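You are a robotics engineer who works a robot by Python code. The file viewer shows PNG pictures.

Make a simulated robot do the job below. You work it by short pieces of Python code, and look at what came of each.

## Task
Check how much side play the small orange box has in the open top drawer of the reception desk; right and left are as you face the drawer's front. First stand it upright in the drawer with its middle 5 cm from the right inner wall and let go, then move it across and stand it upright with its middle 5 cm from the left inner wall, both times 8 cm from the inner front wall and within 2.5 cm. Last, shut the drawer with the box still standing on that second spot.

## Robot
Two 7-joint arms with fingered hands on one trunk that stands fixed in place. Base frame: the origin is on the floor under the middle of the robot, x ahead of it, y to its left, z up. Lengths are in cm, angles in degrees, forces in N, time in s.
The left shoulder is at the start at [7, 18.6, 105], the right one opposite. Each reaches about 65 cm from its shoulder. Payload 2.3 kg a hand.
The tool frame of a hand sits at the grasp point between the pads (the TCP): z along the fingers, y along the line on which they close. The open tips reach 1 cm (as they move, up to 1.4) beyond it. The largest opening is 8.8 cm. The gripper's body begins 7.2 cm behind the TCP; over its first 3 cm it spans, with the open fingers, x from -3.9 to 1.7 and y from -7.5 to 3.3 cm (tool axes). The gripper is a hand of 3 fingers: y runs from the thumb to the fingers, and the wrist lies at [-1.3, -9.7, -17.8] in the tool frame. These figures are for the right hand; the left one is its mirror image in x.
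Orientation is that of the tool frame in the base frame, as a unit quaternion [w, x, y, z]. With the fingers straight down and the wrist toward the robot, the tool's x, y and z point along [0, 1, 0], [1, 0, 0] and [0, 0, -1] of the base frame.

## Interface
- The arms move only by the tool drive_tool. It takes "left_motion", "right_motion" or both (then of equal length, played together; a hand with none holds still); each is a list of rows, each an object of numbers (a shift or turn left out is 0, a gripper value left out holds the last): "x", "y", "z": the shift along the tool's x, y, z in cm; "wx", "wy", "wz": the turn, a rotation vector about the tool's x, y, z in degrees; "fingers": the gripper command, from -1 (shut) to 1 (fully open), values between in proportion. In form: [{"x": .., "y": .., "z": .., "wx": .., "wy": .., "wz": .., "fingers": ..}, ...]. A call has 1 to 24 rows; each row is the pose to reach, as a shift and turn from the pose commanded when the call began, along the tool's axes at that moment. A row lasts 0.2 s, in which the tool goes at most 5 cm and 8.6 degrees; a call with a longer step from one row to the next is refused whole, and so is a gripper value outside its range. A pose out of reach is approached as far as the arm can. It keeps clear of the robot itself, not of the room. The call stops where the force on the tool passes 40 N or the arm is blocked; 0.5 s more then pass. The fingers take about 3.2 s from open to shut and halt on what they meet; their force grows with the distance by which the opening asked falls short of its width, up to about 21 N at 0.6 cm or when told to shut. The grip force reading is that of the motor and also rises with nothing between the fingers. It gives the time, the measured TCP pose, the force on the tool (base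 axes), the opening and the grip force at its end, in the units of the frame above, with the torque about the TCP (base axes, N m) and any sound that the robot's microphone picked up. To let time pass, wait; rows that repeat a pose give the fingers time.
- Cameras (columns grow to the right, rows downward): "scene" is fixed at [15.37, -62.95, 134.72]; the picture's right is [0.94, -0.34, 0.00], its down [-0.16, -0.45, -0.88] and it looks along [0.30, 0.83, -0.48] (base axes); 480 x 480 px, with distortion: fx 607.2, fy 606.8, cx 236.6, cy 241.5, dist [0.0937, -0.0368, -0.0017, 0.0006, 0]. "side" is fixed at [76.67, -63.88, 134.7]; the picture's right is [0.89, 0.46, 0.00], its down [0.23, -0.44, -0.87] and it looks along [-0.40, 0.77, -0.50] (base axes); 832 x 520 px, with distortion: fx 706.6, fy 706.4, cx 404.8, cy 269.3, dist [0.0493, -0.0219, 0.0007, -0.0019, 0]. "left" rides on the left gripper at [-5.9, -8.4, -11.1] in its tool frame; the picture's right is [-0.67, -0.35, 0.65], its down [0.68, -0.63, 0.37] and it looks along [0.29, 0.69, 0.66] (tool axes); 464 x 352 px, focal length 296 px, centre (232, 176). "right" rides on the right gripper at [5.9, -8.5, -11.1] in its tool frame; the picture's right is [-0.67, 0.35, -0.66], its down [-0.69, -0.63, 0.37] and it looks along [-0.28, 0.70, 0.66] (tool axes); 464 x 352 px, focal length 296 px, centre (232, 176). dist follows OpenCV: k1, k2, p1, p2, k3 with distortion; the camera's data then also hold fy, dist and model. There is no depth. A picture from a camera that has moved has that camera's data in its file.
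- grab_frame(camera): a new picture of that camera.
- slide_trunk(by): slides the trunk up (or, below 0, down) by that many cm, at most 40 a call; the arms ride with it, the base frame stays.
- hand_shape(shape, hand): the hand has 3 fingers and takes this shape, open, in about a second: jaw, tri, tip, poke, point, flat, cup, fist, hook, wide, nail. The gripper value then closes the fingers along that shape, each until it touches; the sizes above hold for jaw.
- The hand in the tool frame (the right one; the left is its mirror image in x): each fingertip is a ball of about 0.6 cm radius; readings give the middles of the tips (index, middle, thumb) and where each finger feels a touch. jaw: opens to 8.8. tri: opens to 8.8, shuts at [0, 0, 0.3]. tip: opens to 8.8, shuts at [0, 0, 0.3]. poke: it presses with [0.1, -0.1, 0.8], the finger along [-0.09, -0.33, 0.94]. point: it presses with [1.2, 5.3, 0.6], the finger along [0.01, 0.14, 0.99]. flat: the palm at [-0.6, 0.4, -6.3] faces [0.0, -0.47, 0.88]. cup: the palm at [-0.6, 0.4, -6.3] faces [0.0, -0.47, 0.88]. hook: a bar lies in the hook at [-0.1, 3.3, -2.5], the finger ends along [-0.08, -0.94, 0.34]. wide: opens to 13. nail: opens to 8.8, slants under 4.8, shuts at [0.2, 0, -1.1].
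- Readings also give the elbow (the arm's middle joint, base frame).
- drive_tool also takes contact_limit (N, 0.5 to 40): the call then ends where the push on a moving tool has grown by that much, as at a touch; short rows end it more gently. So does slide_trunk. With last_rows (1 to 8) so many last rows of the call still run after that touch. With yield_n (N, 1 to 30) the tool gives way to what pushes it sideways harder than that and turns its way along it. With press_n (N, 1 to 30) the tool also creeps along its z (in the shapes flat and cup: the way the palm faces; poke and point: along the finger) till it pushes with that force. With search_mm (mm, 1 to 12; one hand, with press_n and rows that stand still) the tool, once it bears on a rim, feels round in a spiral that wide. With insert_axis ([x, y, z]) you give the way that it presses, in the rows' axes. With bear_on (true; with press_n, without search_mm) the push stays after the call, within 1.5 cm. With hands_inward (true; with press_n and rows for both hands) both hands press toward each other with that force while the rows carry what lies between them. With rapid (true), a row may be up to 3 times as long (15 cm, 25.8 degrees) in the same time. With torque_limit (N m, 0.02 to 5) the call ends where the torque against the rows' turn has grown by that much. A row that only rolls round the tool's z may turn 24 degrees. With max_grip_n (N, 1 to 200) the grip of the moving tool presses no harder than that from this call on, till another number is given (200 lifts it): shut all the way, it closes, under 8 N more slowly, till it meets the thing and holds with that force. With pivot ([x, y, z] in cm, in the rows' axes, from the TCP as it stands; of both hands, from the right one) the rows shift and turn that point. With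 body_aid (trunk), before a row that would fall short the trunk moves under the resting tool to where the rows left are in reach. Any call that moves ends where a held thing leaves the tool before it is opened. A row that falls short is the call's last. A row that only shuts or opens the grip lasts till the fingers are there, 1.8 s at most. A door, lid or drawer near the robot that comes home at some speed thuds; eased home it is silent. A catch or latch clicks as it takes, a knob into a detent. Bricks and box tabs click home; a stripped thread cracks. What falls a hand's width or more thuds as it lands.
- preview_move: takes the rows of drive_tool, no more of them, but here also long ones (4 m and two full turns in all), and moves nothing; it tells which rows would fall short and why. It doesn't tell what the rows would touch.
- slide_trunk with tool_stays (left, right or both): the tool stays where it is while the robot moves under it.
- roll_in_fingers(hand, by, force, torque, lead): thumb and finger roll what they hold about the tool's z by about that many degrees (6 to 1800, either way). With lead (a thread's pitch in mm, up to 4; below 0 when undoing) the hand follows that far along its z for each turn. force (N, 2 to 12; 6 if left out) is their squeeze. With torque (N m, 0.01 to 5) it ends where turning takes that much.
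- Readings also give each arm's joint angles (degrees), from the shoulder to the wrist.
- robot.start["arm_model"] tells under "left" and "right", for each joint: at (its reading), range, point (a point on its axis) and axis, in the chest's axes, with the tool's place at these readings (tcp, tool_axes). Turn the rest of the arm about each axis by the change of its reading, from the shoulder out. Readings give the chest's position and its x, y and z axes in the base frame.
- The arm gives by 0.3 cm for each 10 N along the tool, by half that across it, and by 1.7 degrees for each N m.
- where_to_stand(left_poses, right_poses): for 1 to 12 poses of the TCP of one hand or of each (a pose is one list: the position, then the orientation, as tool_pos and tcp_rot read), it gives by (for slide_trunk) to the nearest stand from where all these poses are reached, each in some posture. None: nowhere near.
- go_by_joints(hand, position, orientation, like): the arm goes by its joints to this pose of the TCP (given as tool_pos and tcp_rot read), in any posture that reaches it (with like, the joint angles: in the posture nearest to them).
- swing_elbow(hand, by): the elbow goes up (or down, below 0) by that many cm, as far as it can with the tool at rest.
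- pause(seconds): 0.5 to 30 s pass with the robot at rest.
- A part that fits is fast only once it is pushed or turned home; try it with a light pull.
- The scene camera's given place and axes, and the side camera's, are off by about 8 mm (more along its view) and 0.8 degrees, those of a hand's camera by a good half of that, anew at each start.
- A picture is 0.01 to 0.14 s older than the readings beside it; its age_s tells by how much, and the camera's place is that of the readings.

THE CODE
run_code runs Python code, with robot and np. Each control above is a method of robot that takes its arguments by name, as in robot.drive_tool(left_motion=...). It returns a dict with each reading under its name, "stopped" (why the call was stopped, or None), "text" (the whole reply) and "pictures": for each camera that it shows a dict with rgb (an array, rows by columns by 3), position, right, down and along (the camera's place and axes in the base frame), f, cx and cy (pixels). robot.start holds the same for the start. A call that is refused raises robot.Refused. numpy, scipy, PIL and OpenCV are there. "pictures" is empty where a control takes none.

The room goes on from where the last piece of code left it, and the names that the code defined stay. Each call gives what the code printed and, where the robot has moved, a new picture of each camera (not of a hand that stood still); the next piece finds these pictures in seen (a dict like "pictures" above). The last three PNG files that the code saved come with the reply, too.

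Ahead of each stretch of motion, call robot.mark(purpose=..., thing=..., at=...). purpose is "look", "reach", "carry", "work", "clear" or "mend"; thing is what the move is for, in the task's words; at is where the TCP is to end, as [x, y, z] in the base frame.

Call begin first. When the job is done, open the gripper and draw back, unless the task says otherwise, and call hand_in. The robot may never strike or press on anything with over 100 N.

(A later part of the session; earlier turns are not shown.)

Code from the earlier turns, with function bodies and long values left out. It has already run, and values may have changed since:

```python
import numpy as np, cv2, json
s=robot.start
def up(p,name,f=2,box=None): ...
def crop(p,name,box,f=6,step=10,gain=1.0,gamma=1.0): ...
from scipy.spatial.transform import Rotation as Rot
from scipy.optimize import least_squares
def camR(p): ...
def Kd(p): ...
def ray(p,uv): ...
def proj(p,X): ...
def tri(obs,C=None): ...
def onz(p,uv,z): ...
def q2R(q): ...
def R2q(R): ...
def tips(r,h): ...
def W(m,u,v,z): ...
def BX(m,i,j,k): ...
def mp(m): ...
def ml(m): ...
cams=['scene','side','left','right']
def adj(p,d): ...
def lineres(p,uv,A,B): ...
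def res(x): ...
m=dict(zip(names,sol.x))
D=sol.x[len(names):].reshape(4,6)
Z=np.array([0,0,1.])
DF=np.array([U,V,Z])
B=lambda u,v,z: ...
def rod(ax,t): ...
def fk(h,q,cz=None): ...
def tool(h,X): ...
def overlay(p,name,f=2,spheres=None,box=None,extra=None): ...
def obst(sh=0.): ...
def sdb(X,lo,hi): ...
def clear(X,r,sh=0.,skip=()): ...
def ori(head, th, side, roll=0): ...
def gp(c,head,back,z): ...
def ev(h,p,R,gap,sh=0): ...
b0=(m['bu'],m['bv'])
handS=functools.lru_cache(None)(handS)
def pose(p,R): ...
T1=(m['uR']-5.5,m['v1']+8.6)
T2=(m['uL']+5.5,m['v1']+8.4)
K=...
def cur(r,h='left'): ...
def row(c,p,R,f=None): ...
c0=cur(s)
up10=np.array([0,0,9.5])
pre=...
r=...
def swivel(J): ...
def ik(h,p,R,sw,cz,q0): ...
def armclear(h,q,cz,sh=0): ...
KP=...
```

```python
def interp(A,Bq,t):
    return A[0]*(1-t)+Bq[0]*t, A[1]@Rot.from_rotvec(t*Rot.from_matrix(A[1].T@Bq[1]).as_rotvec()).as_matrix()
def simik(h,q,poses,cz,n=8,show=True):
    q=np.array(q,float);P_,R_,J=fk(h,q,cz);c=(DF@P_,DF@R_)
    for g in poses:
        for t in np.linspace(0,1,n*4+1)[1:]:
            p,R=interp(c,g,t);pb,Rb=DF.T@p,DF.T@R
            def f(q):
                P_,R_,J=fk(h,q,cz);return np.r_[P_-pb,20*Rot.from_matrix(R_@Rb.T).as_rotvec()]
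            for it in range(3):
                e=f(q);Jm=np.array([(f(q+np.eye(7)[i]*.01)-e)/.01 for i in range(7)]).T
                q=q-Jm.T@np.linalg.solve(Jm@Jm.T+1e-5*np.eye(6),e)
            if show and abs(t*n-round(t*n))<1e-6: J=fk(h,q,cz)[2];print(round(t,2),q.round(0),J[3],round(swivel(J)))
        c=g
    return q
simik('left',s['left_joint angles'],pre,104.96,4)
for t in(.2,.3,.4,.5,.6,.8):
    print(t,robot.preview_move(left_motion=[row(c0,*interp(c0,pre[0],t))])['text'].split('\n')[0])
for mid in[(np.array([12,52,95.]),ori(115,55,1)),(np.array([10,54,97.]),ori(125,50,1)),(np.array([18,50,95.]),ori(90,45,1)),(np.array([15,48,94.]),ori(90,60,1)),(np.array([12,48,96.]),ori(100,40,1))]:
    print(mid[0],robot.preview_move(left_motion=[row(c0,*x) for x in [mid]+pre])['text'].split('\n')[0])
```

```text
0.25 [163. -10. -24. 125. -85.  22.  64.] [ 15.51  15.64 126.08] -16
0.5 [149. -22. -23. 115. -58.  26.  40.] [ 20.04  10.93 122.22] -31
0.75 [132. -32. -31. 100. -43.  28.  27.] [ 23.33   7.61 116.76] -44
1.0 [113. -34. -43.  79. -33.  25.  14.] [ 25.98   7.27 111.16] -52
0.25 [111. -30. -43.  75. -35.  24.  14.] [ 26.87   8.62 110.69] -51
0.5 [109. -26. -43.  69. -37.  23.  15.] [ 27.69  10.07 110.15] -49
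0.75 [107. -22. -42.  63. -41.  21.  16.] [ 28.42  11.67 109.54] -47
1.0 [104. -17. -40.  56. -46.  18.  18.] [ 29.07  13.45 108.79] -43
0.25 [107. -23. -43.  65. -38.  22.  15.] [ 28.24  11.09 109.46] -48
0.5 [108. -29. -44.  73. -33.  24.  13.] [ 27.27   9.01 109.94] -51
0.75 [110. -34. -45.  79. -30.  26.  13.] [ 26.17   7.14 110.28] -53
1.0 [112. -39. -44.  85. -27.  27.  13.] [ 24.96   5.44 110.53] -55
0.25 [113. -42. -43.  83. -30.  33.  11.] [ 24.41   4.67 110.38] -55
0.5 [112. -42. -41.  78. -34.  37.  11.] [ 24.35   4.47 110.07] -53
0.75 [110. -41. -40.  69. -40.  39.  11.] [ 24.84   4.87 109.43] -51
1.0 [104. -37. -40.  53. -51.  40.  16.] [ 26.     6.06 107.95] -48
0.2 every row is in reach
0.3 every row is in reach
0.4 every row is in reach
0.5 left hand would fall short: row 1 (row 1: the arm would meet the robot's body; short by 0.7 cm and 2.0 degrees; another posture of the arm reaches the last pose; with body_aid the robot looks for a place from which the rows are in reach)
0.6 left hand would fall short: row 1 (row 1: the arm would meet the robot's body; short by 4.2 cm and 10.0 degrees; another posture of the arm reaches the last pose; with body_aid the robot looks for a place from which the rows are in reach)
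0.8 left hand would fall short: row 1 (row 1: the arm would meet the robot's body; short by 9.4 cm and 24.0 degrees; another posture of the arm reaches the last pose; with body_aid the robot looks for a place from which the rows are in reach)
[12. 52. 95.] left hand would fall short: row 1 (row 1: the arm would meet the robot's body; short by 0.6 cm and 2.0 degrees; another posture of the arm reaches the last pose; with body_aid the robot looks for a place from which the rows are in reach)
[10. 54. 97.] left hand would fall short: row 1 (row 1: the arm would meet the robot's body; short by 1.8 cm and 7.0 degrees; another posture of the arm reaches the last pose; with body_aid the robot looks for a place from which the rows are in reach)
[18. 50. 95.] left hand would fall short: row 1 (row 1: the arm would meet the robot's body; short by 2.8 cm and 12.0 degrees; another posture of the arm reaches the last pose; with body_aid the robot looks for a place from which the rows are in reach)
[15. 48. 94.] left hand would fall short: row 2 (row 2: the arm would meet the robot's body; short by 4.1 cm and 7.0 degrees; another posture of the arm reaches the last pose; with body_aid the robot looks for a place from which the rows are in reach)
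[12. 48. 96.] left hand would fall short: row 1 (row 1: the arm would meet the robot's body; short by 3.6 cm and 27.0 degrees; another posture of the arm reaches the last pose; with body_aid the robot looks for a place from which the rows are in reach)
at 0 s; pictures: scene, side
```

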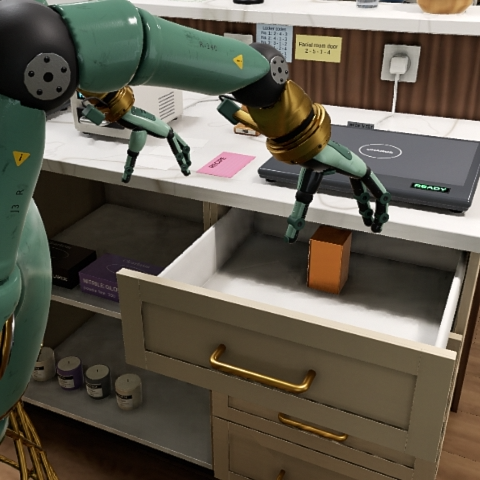

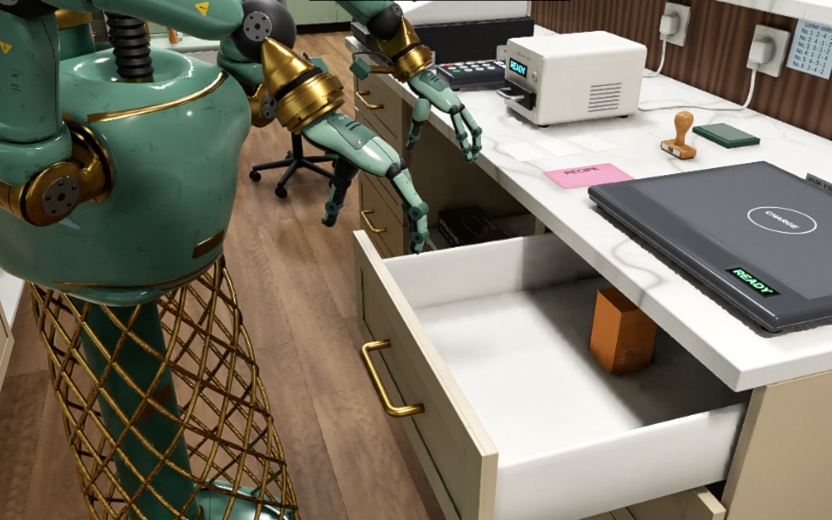

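```python
DZ=8.5
pp=(gp(b0,90,9.5,82.5)+[0,0,DZ],ori(90,34,1))
for sw in(45,55):
    q1,e=ik('left',*pp,sw,104.96,[107,27,56,79,-144,-42,27]);print(sw,q1.round(1),e)
    if sw==45:
      for t in np.linspace(0,1,9):
        q=np.array(s['left_joint angles'])*(1-t)+q1*t;p,R,J=fk('left',q);print('  ',DF@p,ev('left',DF@p,DF@R,8.8)[0])
    simik('left',q1,[KP['pick'],(gp(b0,90,9,81),ori(85,34,1)),KP['t1'],KP['t1b'],(gp((28,44),25,.8,82),ori(25,42,1)),KP['t2']],104.96-DZ,2)
```

```text
45 [ 115.3   20.3   41.    86.2 -144.9  -41.7   44.2] 3.561240191629622e-11
   [ 4.33 43.96 97.53] (11.59, 'top', 9)
   [ 6.06 45.34 94.22] (9.16, 'top', 9)
   [ 8.85 46.56 91.4 ] (7.97, 'top', 10)
   [12.63 47.45 89.12] (7.16, 'Lw', 18)
   [17.07 47.98 87.61] (6.78, 'Lw', 18)
   [21.63 48.4  87.09] (7.87, 'front', 67)
   [25.66 49.14 87.64] (7.02, 'front', 67)
   [28.5  50.68 89.1 ] (5.97, 'top', 18)
   [29.54 53.29 91.  ] (3.6, 'top', 9)
0.5 [ 110.   20.   39.   73. -144.  -32.   41.] [ 28.21  25.31 102.41] 44
1.0 [ 104.   17.   35.   56. -137.  -19.   34.] [ 29.02  24.29 100.08] 39
0.5 [ 109.   22.   40.   73. -148.  -29.   41.] [ 28.17  25.98 101.71] 45
1.0 [ 112.   24.   42.   86. -152.  -37.   44.] [ 27.58  26.71 102.85] 48
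0.5 [ 108.   15.   46.   77. -157.  -23.   41.] [ 28.99  22.91 101.73] 49
1.0 [ 101.   -2.   44.   52. -156.    2.   38.] [29.72 16.32 99.22] 43
0.5 [ 104.   -7.   34.   46. -151.   10.   47.] [ 29.38  14.67 100.  ] 31
1.0 [ 104.  -11.   24.   37. -150.   20.   57.] [29.12 13.24 99.72] 21
0.5 [ 114.   18.   39.   74. -153.   18.   30.] [ 28.03  24.44 103.78] 42
1.0 [ 121.   37.   33.   86. -162.   33.   21.] [ 24.24  31.57 104.56] 47
0.5 [ 130.   50.   25.   97. -170.   41.   16.] [ 20.02  35.71 104.77] 51
1.0 [ 144.   62.   11.  104. -181.   52.   13.] [ 15.26  38.72 104.11] 55
55 [ 110.2   24.9   50.5   86.2 -145.9  -45.7   35.8] 4.263256414560601e-14
0.5 [ 106.   24.   49.   73. -145.  -35.   31.] [ 28.12  26.6  100.96] 54
1.0 [ 101.   21.   46.   56. -137.  -23.   24.] [28.86 25.37 99.05] 49
0.5 [ 105.   26.   49.   73. -147.  -32.   31.] [ 28.04  27.13 100.37] 54
1.0 [ 107.   28.   51.   86. -152.  -40.   35.] [ 27.5   27.95 101.26] 57
0.5 [ 104.   18.   53.   77. -153.  -25.   30.] [ 29.04  23.83 100.57] 56
1.0 [ 101.   -2.   44.   52. -144.    2.   27.] [29.7  16.24 99.3 ] 42
0.5 [ 105.   -8.   30.   46. -139.   11.   38.] [ 29.25  14.24 100.25] 27
1.0 [ 105.  -13.   18.   37. -139.   21.   52.] [28.96 12.73 99.89] 14
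0.5 [ 116.   16.   34.   74. -140.   20.   21.] [ 27.99  23.58 104.48] 37
1.0 [ 124.   33.   26.   86. -150.   35.   13.] [ 24.5  30.4 105.7] 40
0.5 [ 133.   45.   17.   97. -158.   43.    7.] [ 20.58  34.43 106.27] 43
1.0 [ 146.   55.    3.  104. -169.   53.    3.] [ 16.3   37.29 106.23] 45
at 0 s; pictures: none, as the robot has not moved
```

```python
q1,e=ik('left',*pp,50,104.96,[107,27,56,79,-144,-42,27])
ps=pose(*pp)
def rep(r,h='left'):
    global last
    last=r;p,R=cur(r,h);z=R[:,2]
    print('stopped',r['stopped'],'t',r['clock'],'uvz',p,'head %.1f pitch %.1f roll %.1f'%(np.degrees(np.arctan2(z[1],z[0])),np.degrees(np.arcsin(-z[2])),np.degrees(np.arcsin(R[2,1]))))
    print(' q',r[h+'_joint angles'],'elbow',DF@np.array(r[h+'_elbow']),'chest',r['chest position'],'F',r[h+'_wrist_force'],'gap',r[h+'_finger_gap'],'grip',r[h+'_finger_force'])
    for l in r['text'].split('\n'):
        if not l.startswith(('left_','right_','clock','chest','trunk')) or 'touch' in l: print('  ',l)
robot.mark(purpose='reach',thing='small orange box',at=pose(*KP['pick'])[:3])
r=robot.go_by_joints(hand='left',position=ps[:3],orientation=ps[3:],like=[float(x) for x in q1]);rep(r)
if r['stopped'] is None and np.linalg.norm(cur(r)[0]-pp[0])<1:
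    r=robot.slide_trunk(by=-DZ);rep(r)
```

```text
stopped None t 3.1 uvz [29.48 53.25 91.  ] head 89.7 pitch 34.2 roll 0.2
 q [114.6, 23.1, 44.2, 88.6, -146.0, -44.0, 42.0] elbow [  0.9   37.69 112.37] chest [0.55, 0.15, 104.94] F [0.8, -0.4, 0.1] gap 8.75 grip 0.1
stopped None t 4.7 uvz [29.44 53.23 82.55] head 89.7 pitch 34.2 roll 0.2
 q [114.5, 23.2, 44.3, 88.4, -146.1, -43.9, 41.8] elbow [  0.86  37.78 104.13] chest [0.49, 0.03, 96.48] F [-0.3, -0.2, -0.5] gap 8.75 grip 0.0
at 5 s; pictures: scene, right, left, side
```

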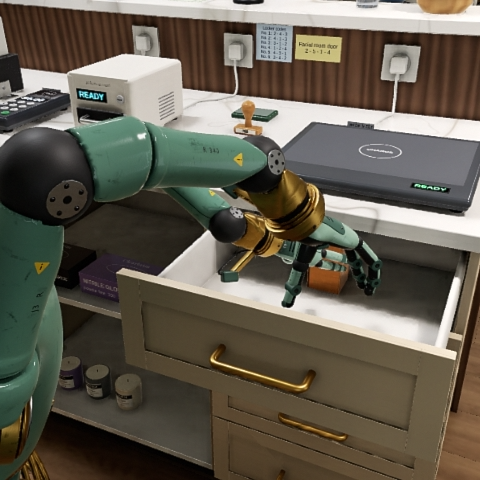

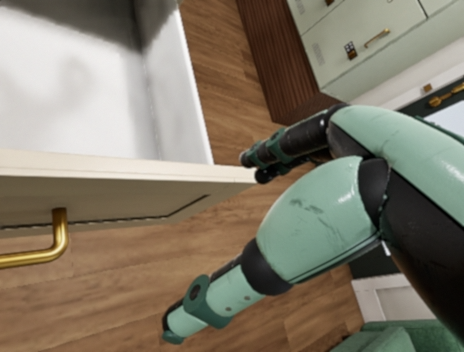

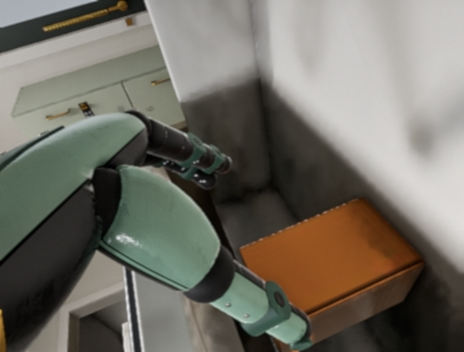

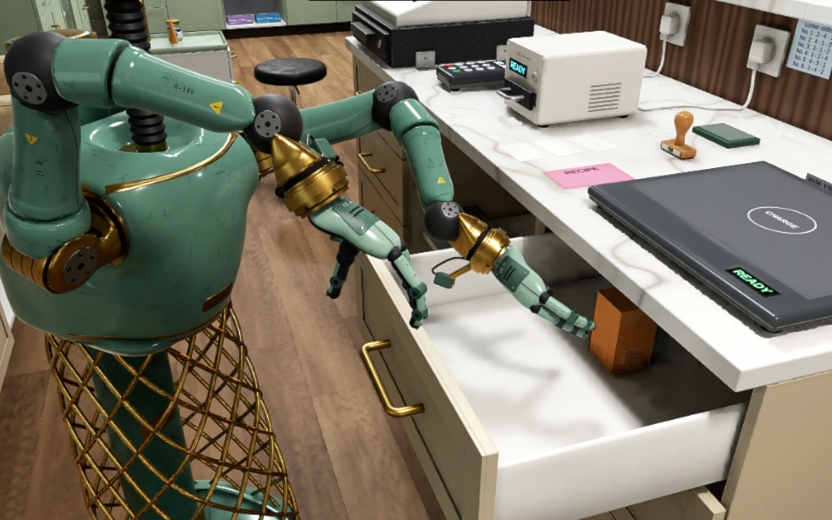

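```python
P1=dict(seen);r1=last
def Cs(S): return {c:adj(S[c],D[i]) for i,c in enumerate(cams) if c in S}
def boxedges(mm):
    E=[];c=[(-1,-1),(1,-1),(1,1),(-1,1)]
    for i in range(4):
        for k in(0,1):E.append((BX(mm,*c[i],k),BX(mm,*c[(i+1)%4],k)))
        E.append((BX(mm,*c[i],0),BX(mm,*c[i],1)))
    return E
C1=Cs(P1)
def hsp(r,h='left'):
    S=handS(round(r[h+'_finger_gap'],1),h);R=q2R(r[h+'_tcp_rot']);return [(np.array(r[h+'_tool_pos'])+R@x[:3],x[3]) for x in S]
overlay(C1['left'],'a.png',3,[(t,.6) for t in tips(last,'left')],extra=boxedges(m))
overlay(C1['side'],'b.png',5,hsp(last),box=(400,180,690,390),extra=boxedges(m))
c1=cur(last)
path=[KP['pick'],(gp(b0,90,9,81),ori(88,34,1)),KP['t1']]
for th in (37,40,42,45,48):
    p,R=gp(T1,46,.8,81.2),ori(46,th,1)
    r=robot.preview_move(left_motion=[row(c1,*x) for x in path+[(p,R),(gp((28,44),25,.8,82),ori(25,th,1)),(gp(T2,8,.8,81.2),ori(8,th,1))]])
    print(th,ev('left',p,R,7.6),'|',r['text'].split('\n')[0])
```

```text
37 ((0.73, 'fin', 6), 42.1, 92.9) | every row is in reach
40 ((0.87, 'fin', 6), 42.7, 93.6) | every row is in reach
42 ((0.97, 'fin', 4), 43.1, 94.0) | every row is in reach
45 ((1.02, 'fin', 4), 43.7, 94.7) | every row is in reach
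48 ((1.09, 'fin', 4), 44.4, 95.3) | every row is in reach
at 5 s; pictures: scene, side, a.png, b.png
```

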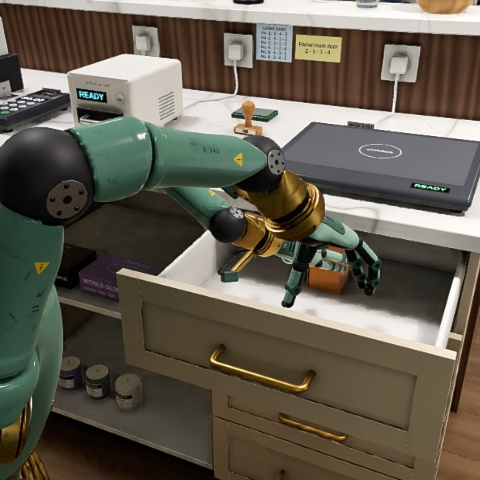

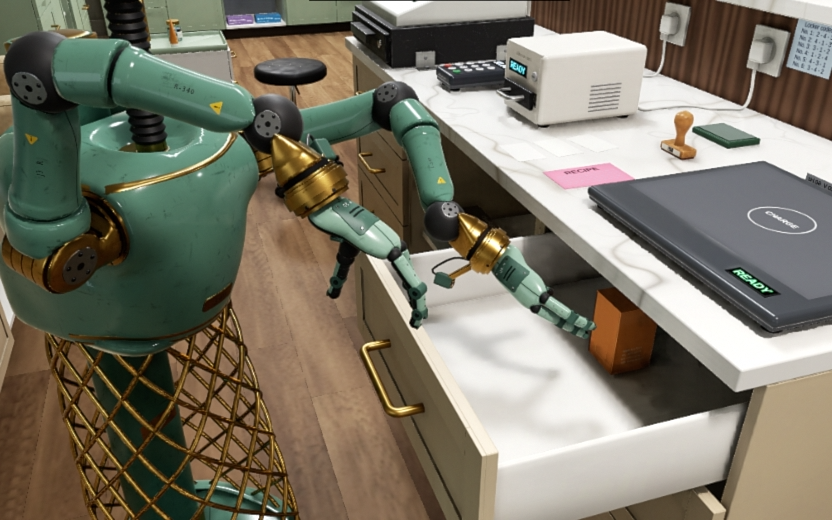

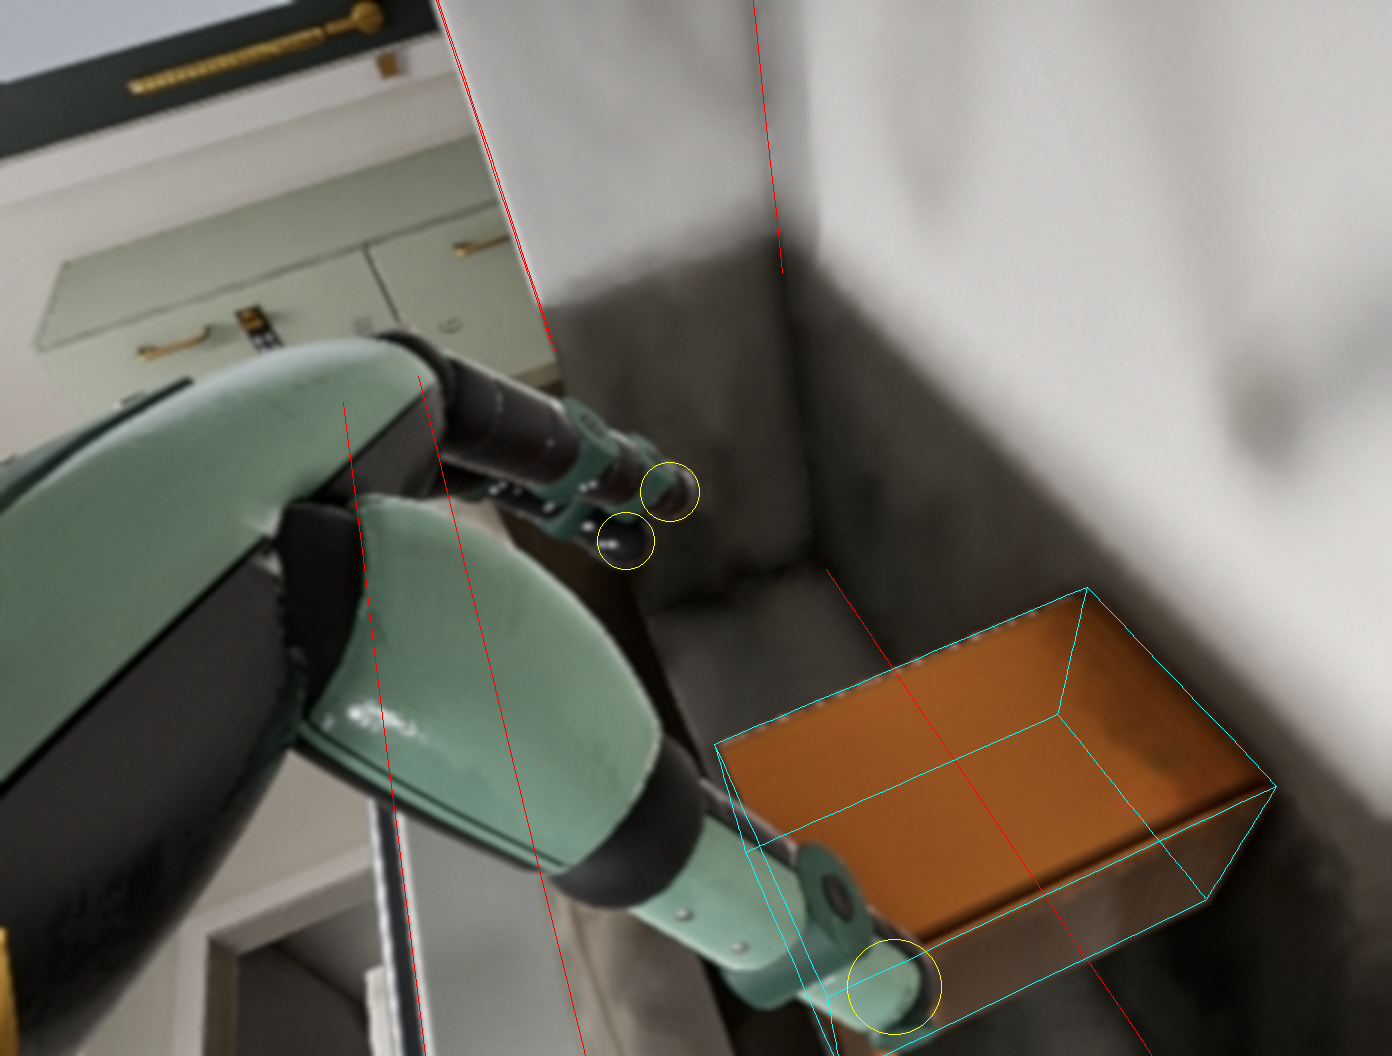

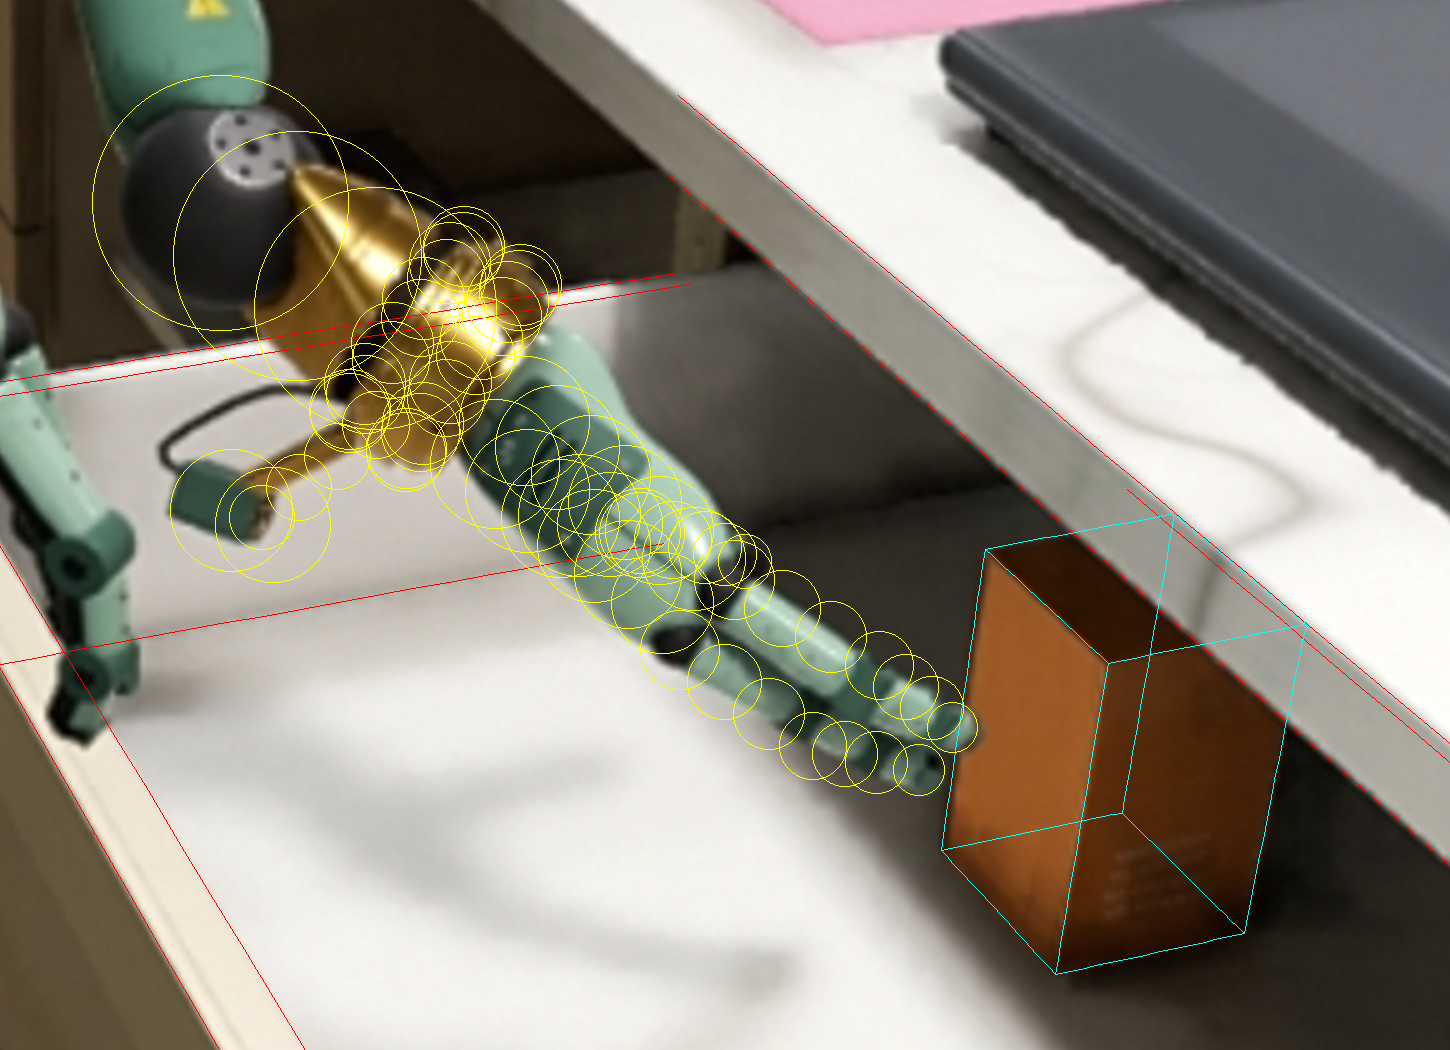

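```python
def onv(p,uv,v):
    o,d=ray(p,uv);o=DF@o;d=DF@d;return o+d*(v-o[1])/d[1]
print('rail',[onv(C1['left'],uv,61.7) for uv in[(241,351),(213,351),(188,307)]])
_h=handS
def handS(gap=8.8,h='left'):
    sg=1 if h=='left' else -1
    return np.r_[_h(gap,h),[[2.4*sg,-3,-9.5,1.4],[2*sg,-1,-8.5,1.25],[1.7*sg,1,-7.5,1.1]]]
def densify(c,way,ds=2.,da=6.,ease=True):
    pts_=[c]+list(way)
    L=np.array([max(np.linalg.norm(b[0]-a[0])/ds,np.degrees(Rot.from_matrix(a[1].T@b[1]).magnitude())/da,1e-6) for a,b in zip(pts_,pts_[1:])])
    cum=np.r_[0,np.cumsum(L)];n=int(min(24,max(1,np.ceil(cum[-1]*(1.25 if ease else 1)))))
    o=[]
    for t in np.linspace(0,1,n+1)[1:]:
        if ease:t=.5*t+.5*(3*t*t-2*t**3)
        x=t*cum[-1];i=min(np.searchsorted(cum,x,side='right')-1,len(L)-1);o.append(interp(pts_[i],pts_[i+1],(x-cum[i])/L[i]))
    return o
def minclear(ps,gap,sh=0): return min(ev('left',p,R,gap,sh)[0] for p,R in ps)
c=cur(last)
G=(gp(b0,90,1.0,80.3),ori(90,33.5,1))
ps=densify(c,[(gp(b0,90,4.5,80.8),G[1]),G],ds=1.2)
print(minclear(ps,8.8))
r=robot.drive_tool(left_motion=[row(c,*x) for x in ps],contact_limit=5);rep(r)
if r['stopped'] is None:
    r=robot.drive_tool(left_motion=[{'fingers':-1}],max_grip_n=10);rep(r);print(r['left_fingertips'])
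```

```text
rail [array([26.88, 61.7 , 85.08]), array([27.57, 61.7 , 86.74]), array([30.91, 61.7 , 87.57])]
(0.91, 'top', 74)
stopped None t 9.2 uvz [29.46 61.99 80.38] head 90.2 pitch 33.4 roll 0.0
 q [103.9, 20.1, 39.9, 58.4, -141.4, -22.6, 33.4] elbow [  2.52  38.32 100.09] chest [0.54, 0.05, 96.48] F [0.7, 0.1, 0.3] gap 8.75 grip 0.1
   left joints allow a turn about the tool's z of: [0.0, -10.0]
stopped None t 11.1 uvz [29.46 61.99 80.38] head 90.2 pitch 33.4 roll 0.0
 q [103.8, 20.1, 40.0, 58.4, -141.4, -22.7, 33.5] elbow [  2.52  38.32 100.09] chest [0.54, 0.07, 96.48] F [0.2, 0.2, -0.3] gap 5.56 grip 9.8
   left_touch: [[-0.42, 3.03, 0.23], [0.87, 3.1, 0.3], [-0.04, -3.01, 0.2]]
   left joints allow a turn about the tool's z of: [0.0, -10.0]
[[-0.49, 3.48, 0.22], [0.91, 3.48, 0.29], [-0.01, -3.44, 0.22]]
at 11 s; pictures: scene, left, side
```

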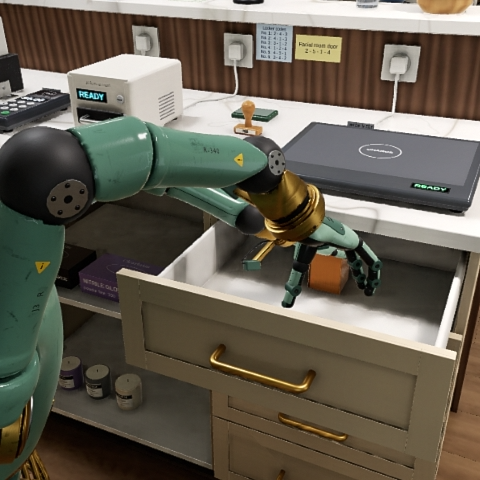

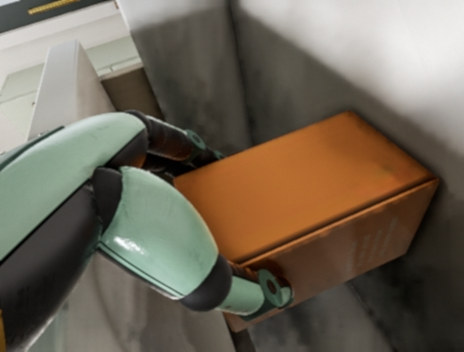

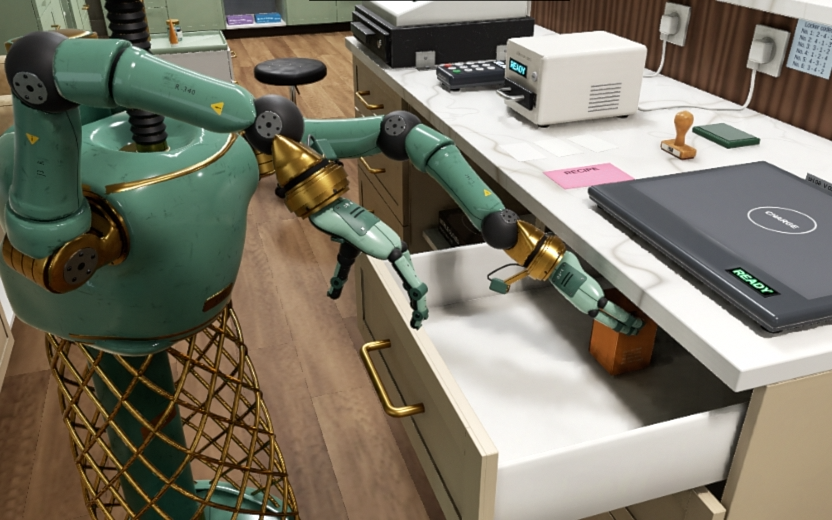

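```python
P2=dict(seen);r2=last
c=cur(last);g1=c
boxT=(c[1].T@(np.array([m['bu']-.05,m['bv'],m['zf']])-c[0]),c[1].T)  # box bottom centre and axes in the tool frame
def toolfor(u,v,dz,yaw,bt=None):
    bt=bt or boxT
    R=rod([0,0,1],np.radians(yaw))@bt[1].T;return np.array([u,v,m['zf']+dz])-R@bt[0],R
way=[toolfor(29.5,61.2,.9,0),toolfor(29.7,57,1.1,0),toolfor(31.5,52.5,1.5,-7),toolfor(36,47.5,1.5,-22),toolfor(43.5,42.6,1.3,-43)]
ps=densify(c,way,ds=2.2,da=5)
print(len(ps),minclear(ps,5.7),minclear(ps[5:],5.7))
rows=[row(c,*x) for x in ps]
pv=robot.preview_move(left_motion=rows)['text'].split('\n')[0];print(pv)
if pv.startswith('every'):
    robot.mark(purpose='carry',thing='small orange box to the spot by the right inner wall',at=pose(*toolfor(46.4,40.2,0,-45))[:3])
    r=robot.drive_tool(left_motion=rows);rep(r)
```

```text
16 (1.2, 'top', 74) (2.82, 'fin', 8)
every row is in reach
stopped None t 14.9 uvz [43.17 41.84 81.51] head 47.3 pitch 33.5 roll -0.4
 q [105.0, 8.1, 48.9, 64.6, -144.8, -2.8, 20.6] elbow [  6.63  35.19 101.15] chest [0.54, -0.06, 96.5] F [0.1, -0.6, -0.3] gap 5.56 grip 9.9
   left_touch: [[-0.4, 3.05, 0.41], [0.91, 3.07, 0.31], [-0.14, -2.98, 0.14]]
   left joints allow a turn about the tool's z of: [40.0, -20.0]
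at 15 s; pictures: scene, left, side
```

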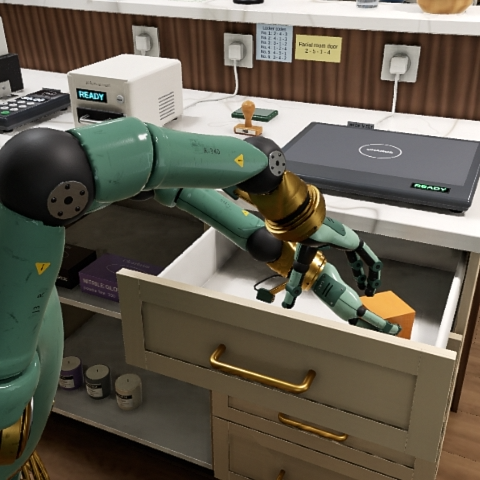

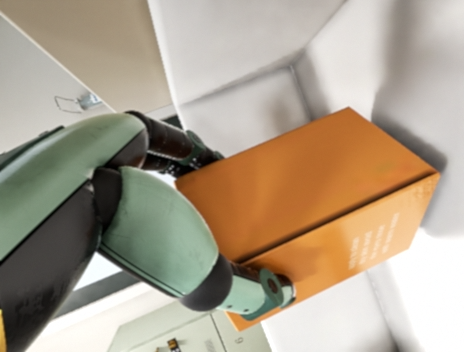

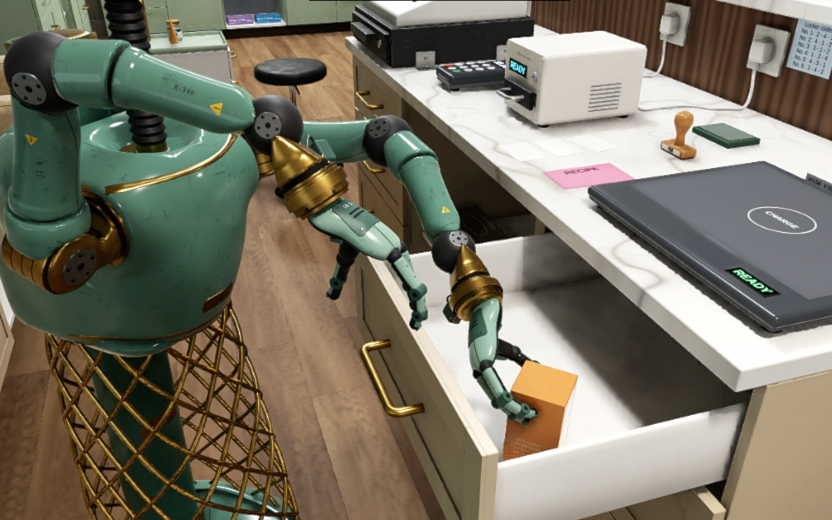

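```python
P3=dict(seen);r3=last;C3=Cs(P3)
def boxE(p,R,w=6.08,h=10.39):
    c=[(-1,-1),(1,-1),(1,1),(-1,1)];X=lambda i,k:DF.T@(p+R@np.array([c[i%4][0]*w/2,c[i%4][1]*w/2,k*h]))
    return [e for i in range(4) for e in[(X(i,0),X(i+1,0)),(X(i,1),X(i+1,1)),(X(i,0),X(i,1))]]
def held(r,bt): p,R=cur(r);return p+R@bt[0],R@bt[1]
E=boxE(*held(last,boxT))
for v in(m['v1'],m['v1']+1):
    E+=[(B(35,v,m['zf']),B(m['uR'],v,m['zf'])),(B(m['uR'],v,m['zf']),B(m['uR'],v,m['zw'])),(B(38,v,m['zw']),B(m['uR'],v,m['zw']))]
overlay(C3['left'],'a.png',3,extra=E)
overlay(C3['side'],'b.png',5,hsp(last),box=(420,260,640,490),extra=E[:12])
crop(P3['left'],'c.png',(130,0,390,160),5)
```

```text
at 15 s; pictures: a.png, b.png, c.png
```

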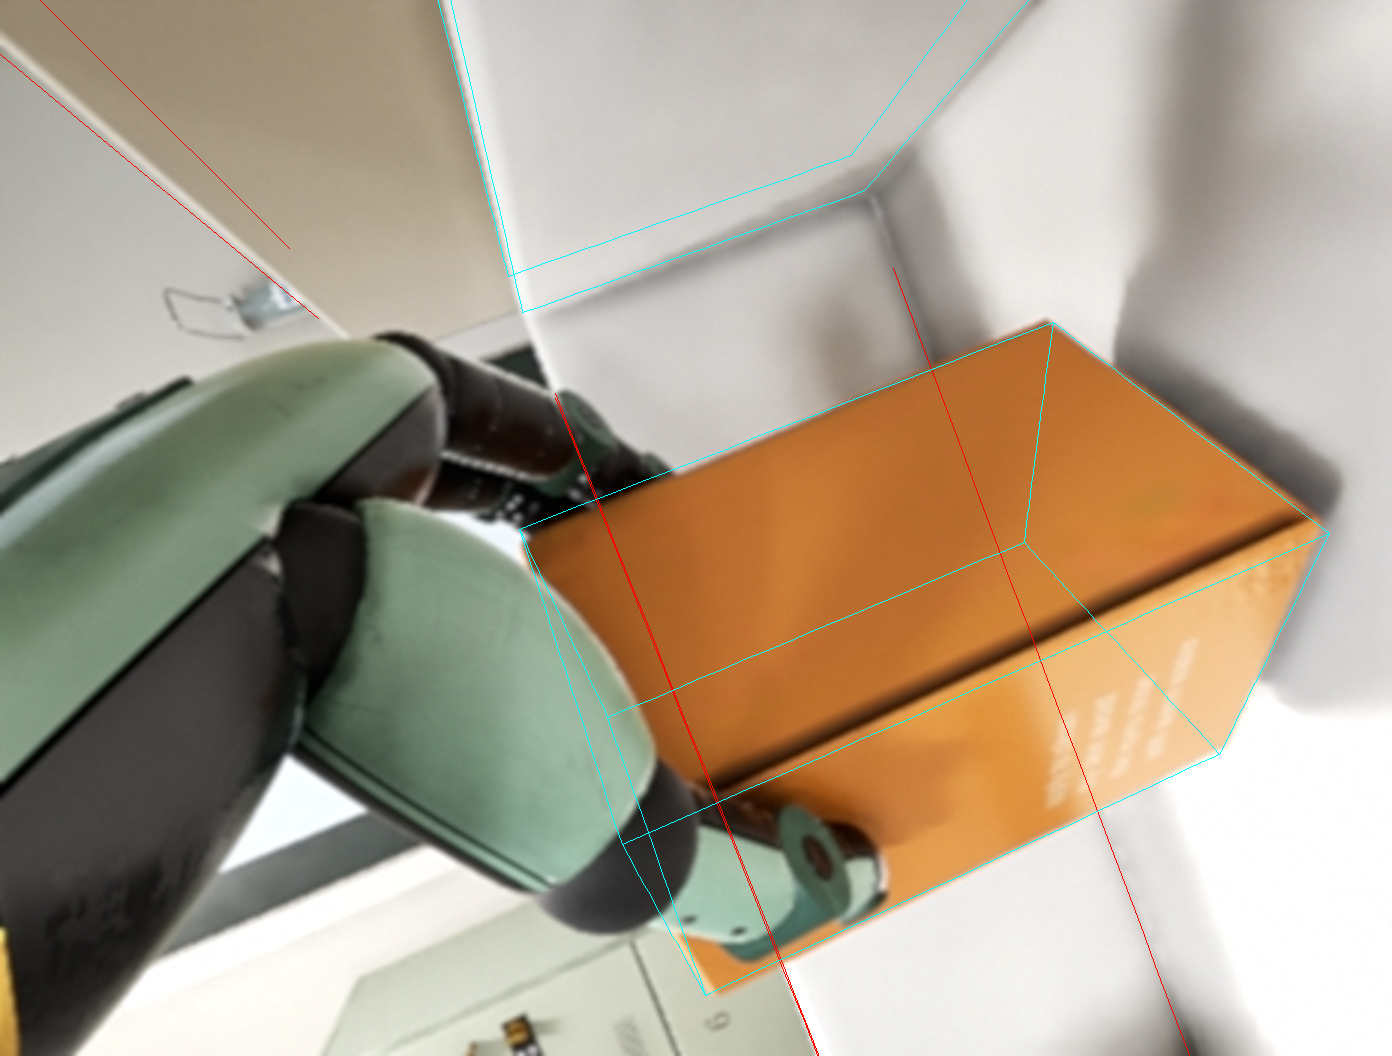

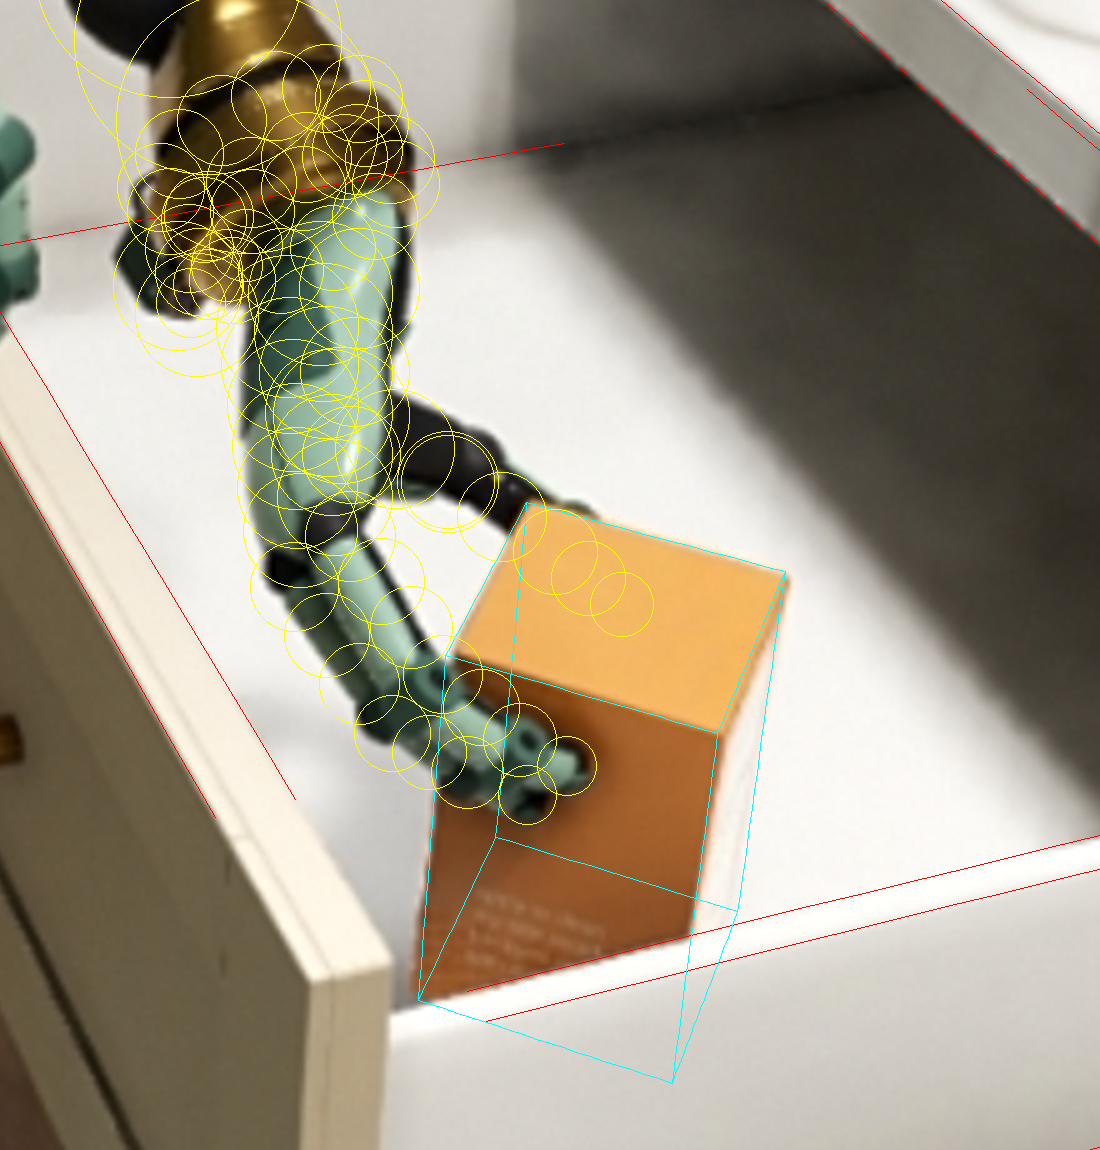

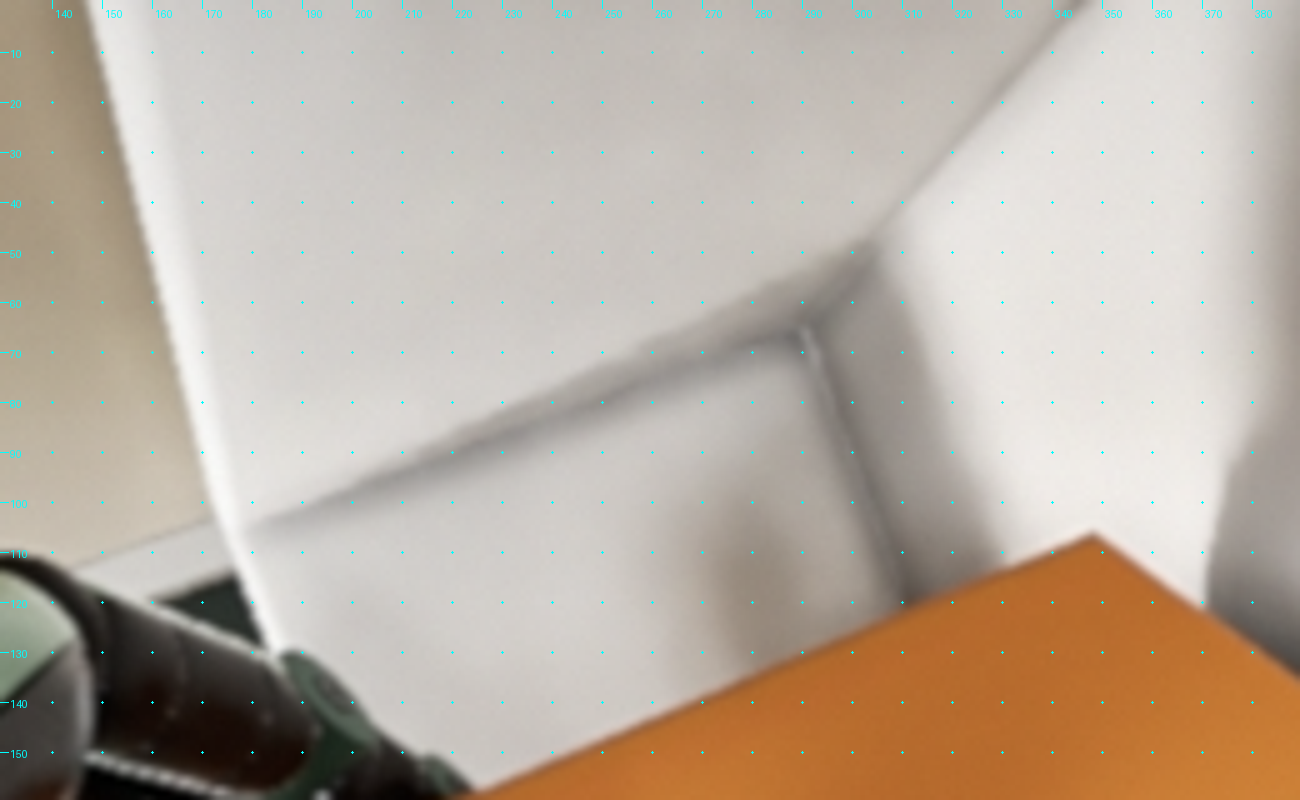

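```python
print('corner',DF@onz(C3['left'],(290,64.5),m['zf']),DF@onz(C3['left'],(346,1),m['zf']))
vF=32.85
c=cur(last)
T1=(46.55,41.0)
ps=densify(c,[toolfor(*T1,.6,-45)],ds=1.0,da=3)+[toolfor(*T1,dz,-45) for dz in(.4,.25,.1,0,-.1,-.2,-.3)]
print(minclear(ps,5.7),[ev('left',*ps[-4],g) for g in(7,7.5,8,8.8)])
rows=[row(c,*x) for x in ps]
pv=robot.preview_move(left_motion=rows)['text'].split('\n')[0];print(pv)
if pv.startswith('every'):
    r=robot.drive_tool(left_motion=rows,contact_limit=2.5);rep(r)
    print(held(r,boxT)[0])
```

```text
corner [51.46 33.03 72.39] [42.79 33.   72.39]
(0.72, 'fin', 8) [((0.85, 'fin', 8), 42.0, 91.2), ((0.85, 'fin', 8), 42.0, 91.2), ((0.85, 'fin', 8), 42.0, 91.2), ((0.85, 'fin', 8), 42.0, 91.2)]
every row is in reach
stopped stopped in row 11 (left hand): the force on the tool changed by as much as was asked; the commanded pose now lies on the row's line, as far along as the tool got t 18.3 uvz [46.04 40.35 80.34] head 45.4 pitch 33.7 roll 0.2
 q [100.9, -1.8, 43.5, 50.6, -140.7, 3.6, 22.5] elbow [ 9.35 32.85 99.27] chest [0.53, -0.09, 96.5] F [-0.7, -0.9, -1.2] gap 5.56 grip 10.2
   left_touch: [[-0.51, 3.13, 0.34], [0.92, 3.13, 0.3], [0.02, -3.0, 0.2]]
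   left joints allow a turn about the tool's z of: [20.0, 0.0]
   stopped in row 11 (left hand): the force on the tool changed by as much as was asked; the commanded pose now lies on the row's line, as far along as the tool got
[46.62 40.84 72.35]
at 18 s; pictures: scene, left, side
```

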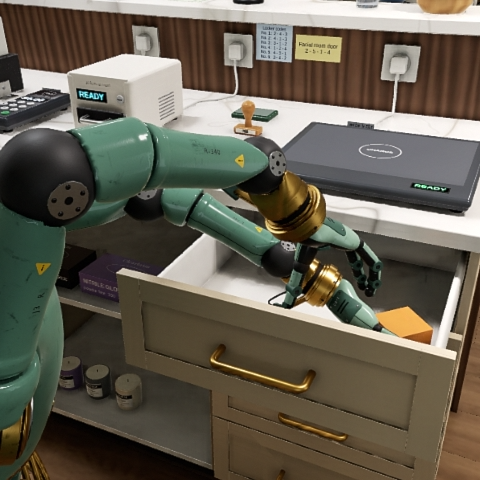

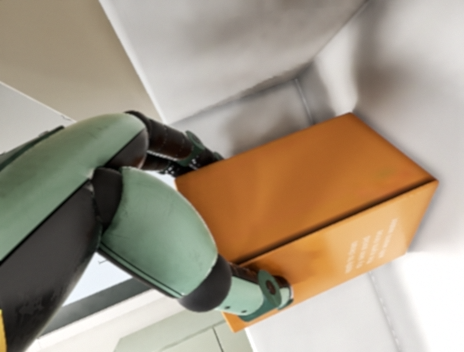

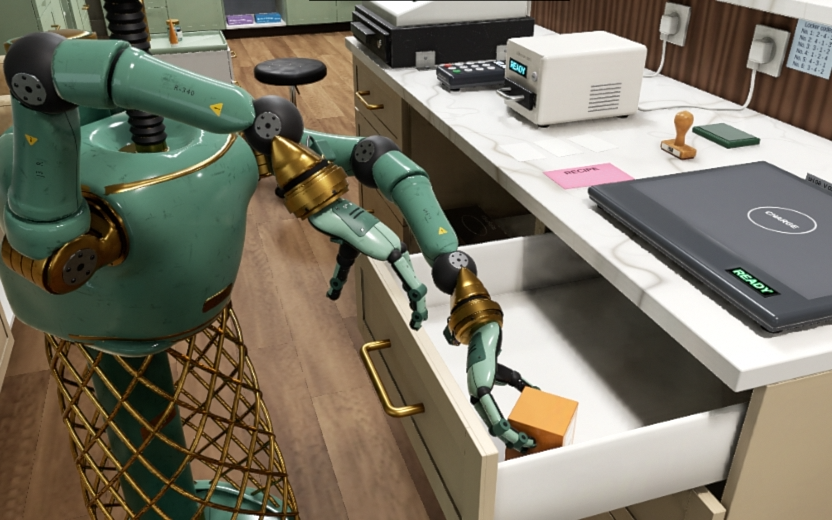

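```python
bp,bR=held(last,boxT);b1=(bp[0],bp[1]);print(b1)
T2=(m['uL']+5.35,vF+8.0)
for th,z,back in[(38,81.3,0),(40,81.3,0),(40,81.3,.4),(42,81.3,.4),(42,81.3,.7),(44,81.3,.8),(44,81.3,1.1)]:
    print(th,z,back,ev('left',gp(b1,45.3,back,z),ori(45.3,th,1),8.8))
    print('    ',*[(hd,ev('left',gp(T2,hd,back,z),ori(hd,th,1),5.7)[0],ev('left',gp(T2,hd,back,z),ori(hd,th,1),8.8)[0][0]) for hd in(0,5,8,12)])
c=cur(last)
for th,back in[(40,.2),(42,.5)]:
    G2=(gp(b1,45.3,back,81.3),ori(45.3,th,1))
    print(robot.preview_move(left_motion=[row(c,*x) for x in [(gp(b1,45.3,1.8,84.5),G2[1]),G2,(G2[0]+[-1,.3,1.2],G2[1]),(gp((30,43),27,back,83),ori(27,th,1)),(gp(T2,8,back,81.3),ori(8,th,1))]])['text'].split('\n')[0])
```

```text
(np.float64(46.62371246485652), np.float64(40.844353567182736))
38 81.3 0 ((0.38, 'Rw', 9), 43.6, 93.2)
     (0, (0.67, 'Lw', 7), 0.67) (5, (0.78, 'Lw', 7), 0.79) (8, (0.88, 'Lw', 7), 0.9) (12, (0.92, 'Lw', 24), 0.88)
40 81.3 0 ((0.37, 'Rw', 9), 44.0, 93.7)
     (0, (0.82, 'Lw', 6), 0.82) (5, (0.97, 'Lw', 7), 0.98) (8, (1.07, 'Lw', 7), 1.08) (12, (1.09, 'Lw', 24), 1.04)
40 81.3 0.4 ((0.65, 'Rw', 9), 43.6, 93.7)
     (0, (0.5, 'Lw', 6), 0.5) (5, (0.76, 'Lw', 6), 0.79) (8, (0.89, 'Lw', 7), 0.9) (12, (0.94, 'Lw', 24), 0.91)
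42 81.3 0.4 ((0.64, 'Rw', 9), 44.1, 94.1)
     (0, (0.63, 'Lw', 6), 0.63) (5, (0.89, 'Lw', 6), 0.92) (8, (1.06, 'Lw', 6), 1.08) (12, (1.1, 'Lw', 24), 1.05)
42 81.3 0.7 ((0.85, 'Rw', 9), 43.8, 94.1)
     (0, (0.42, 'Lw', 6), 0.42) (5, (0.65, 'Lw', 6), 0.68) (8, (0.81, 'Lw', 6), 0.87) (12, (0.94, 'Lw', 22), 0.82)
44 81.3 0.8 ((0.91, 'Rw', 9), 44.1, 94.6)
     (0, (0.51, 'Lw', 6), 0.51) (5, (0.72, 'Lw', 6), 0.75) (8, (0.87, 'Lw', 6), 0.92) (12, (0.98, 'Lw', 22), 0.86)
44 81.3 1.1 ((1.07, 'fin', 4), 43.8, 94.6)
     (0, (0.36, 'Lw', 6), 0.36) (5, (0.52, 'Lw', 6), 0.55) (8, (0.66, 'Lw', 6), 0.7) (12, (0.77, 'Lw', 22), 0.66)
every row is in reach
every row is in reach
at 18 s; pictures: scene, side
```

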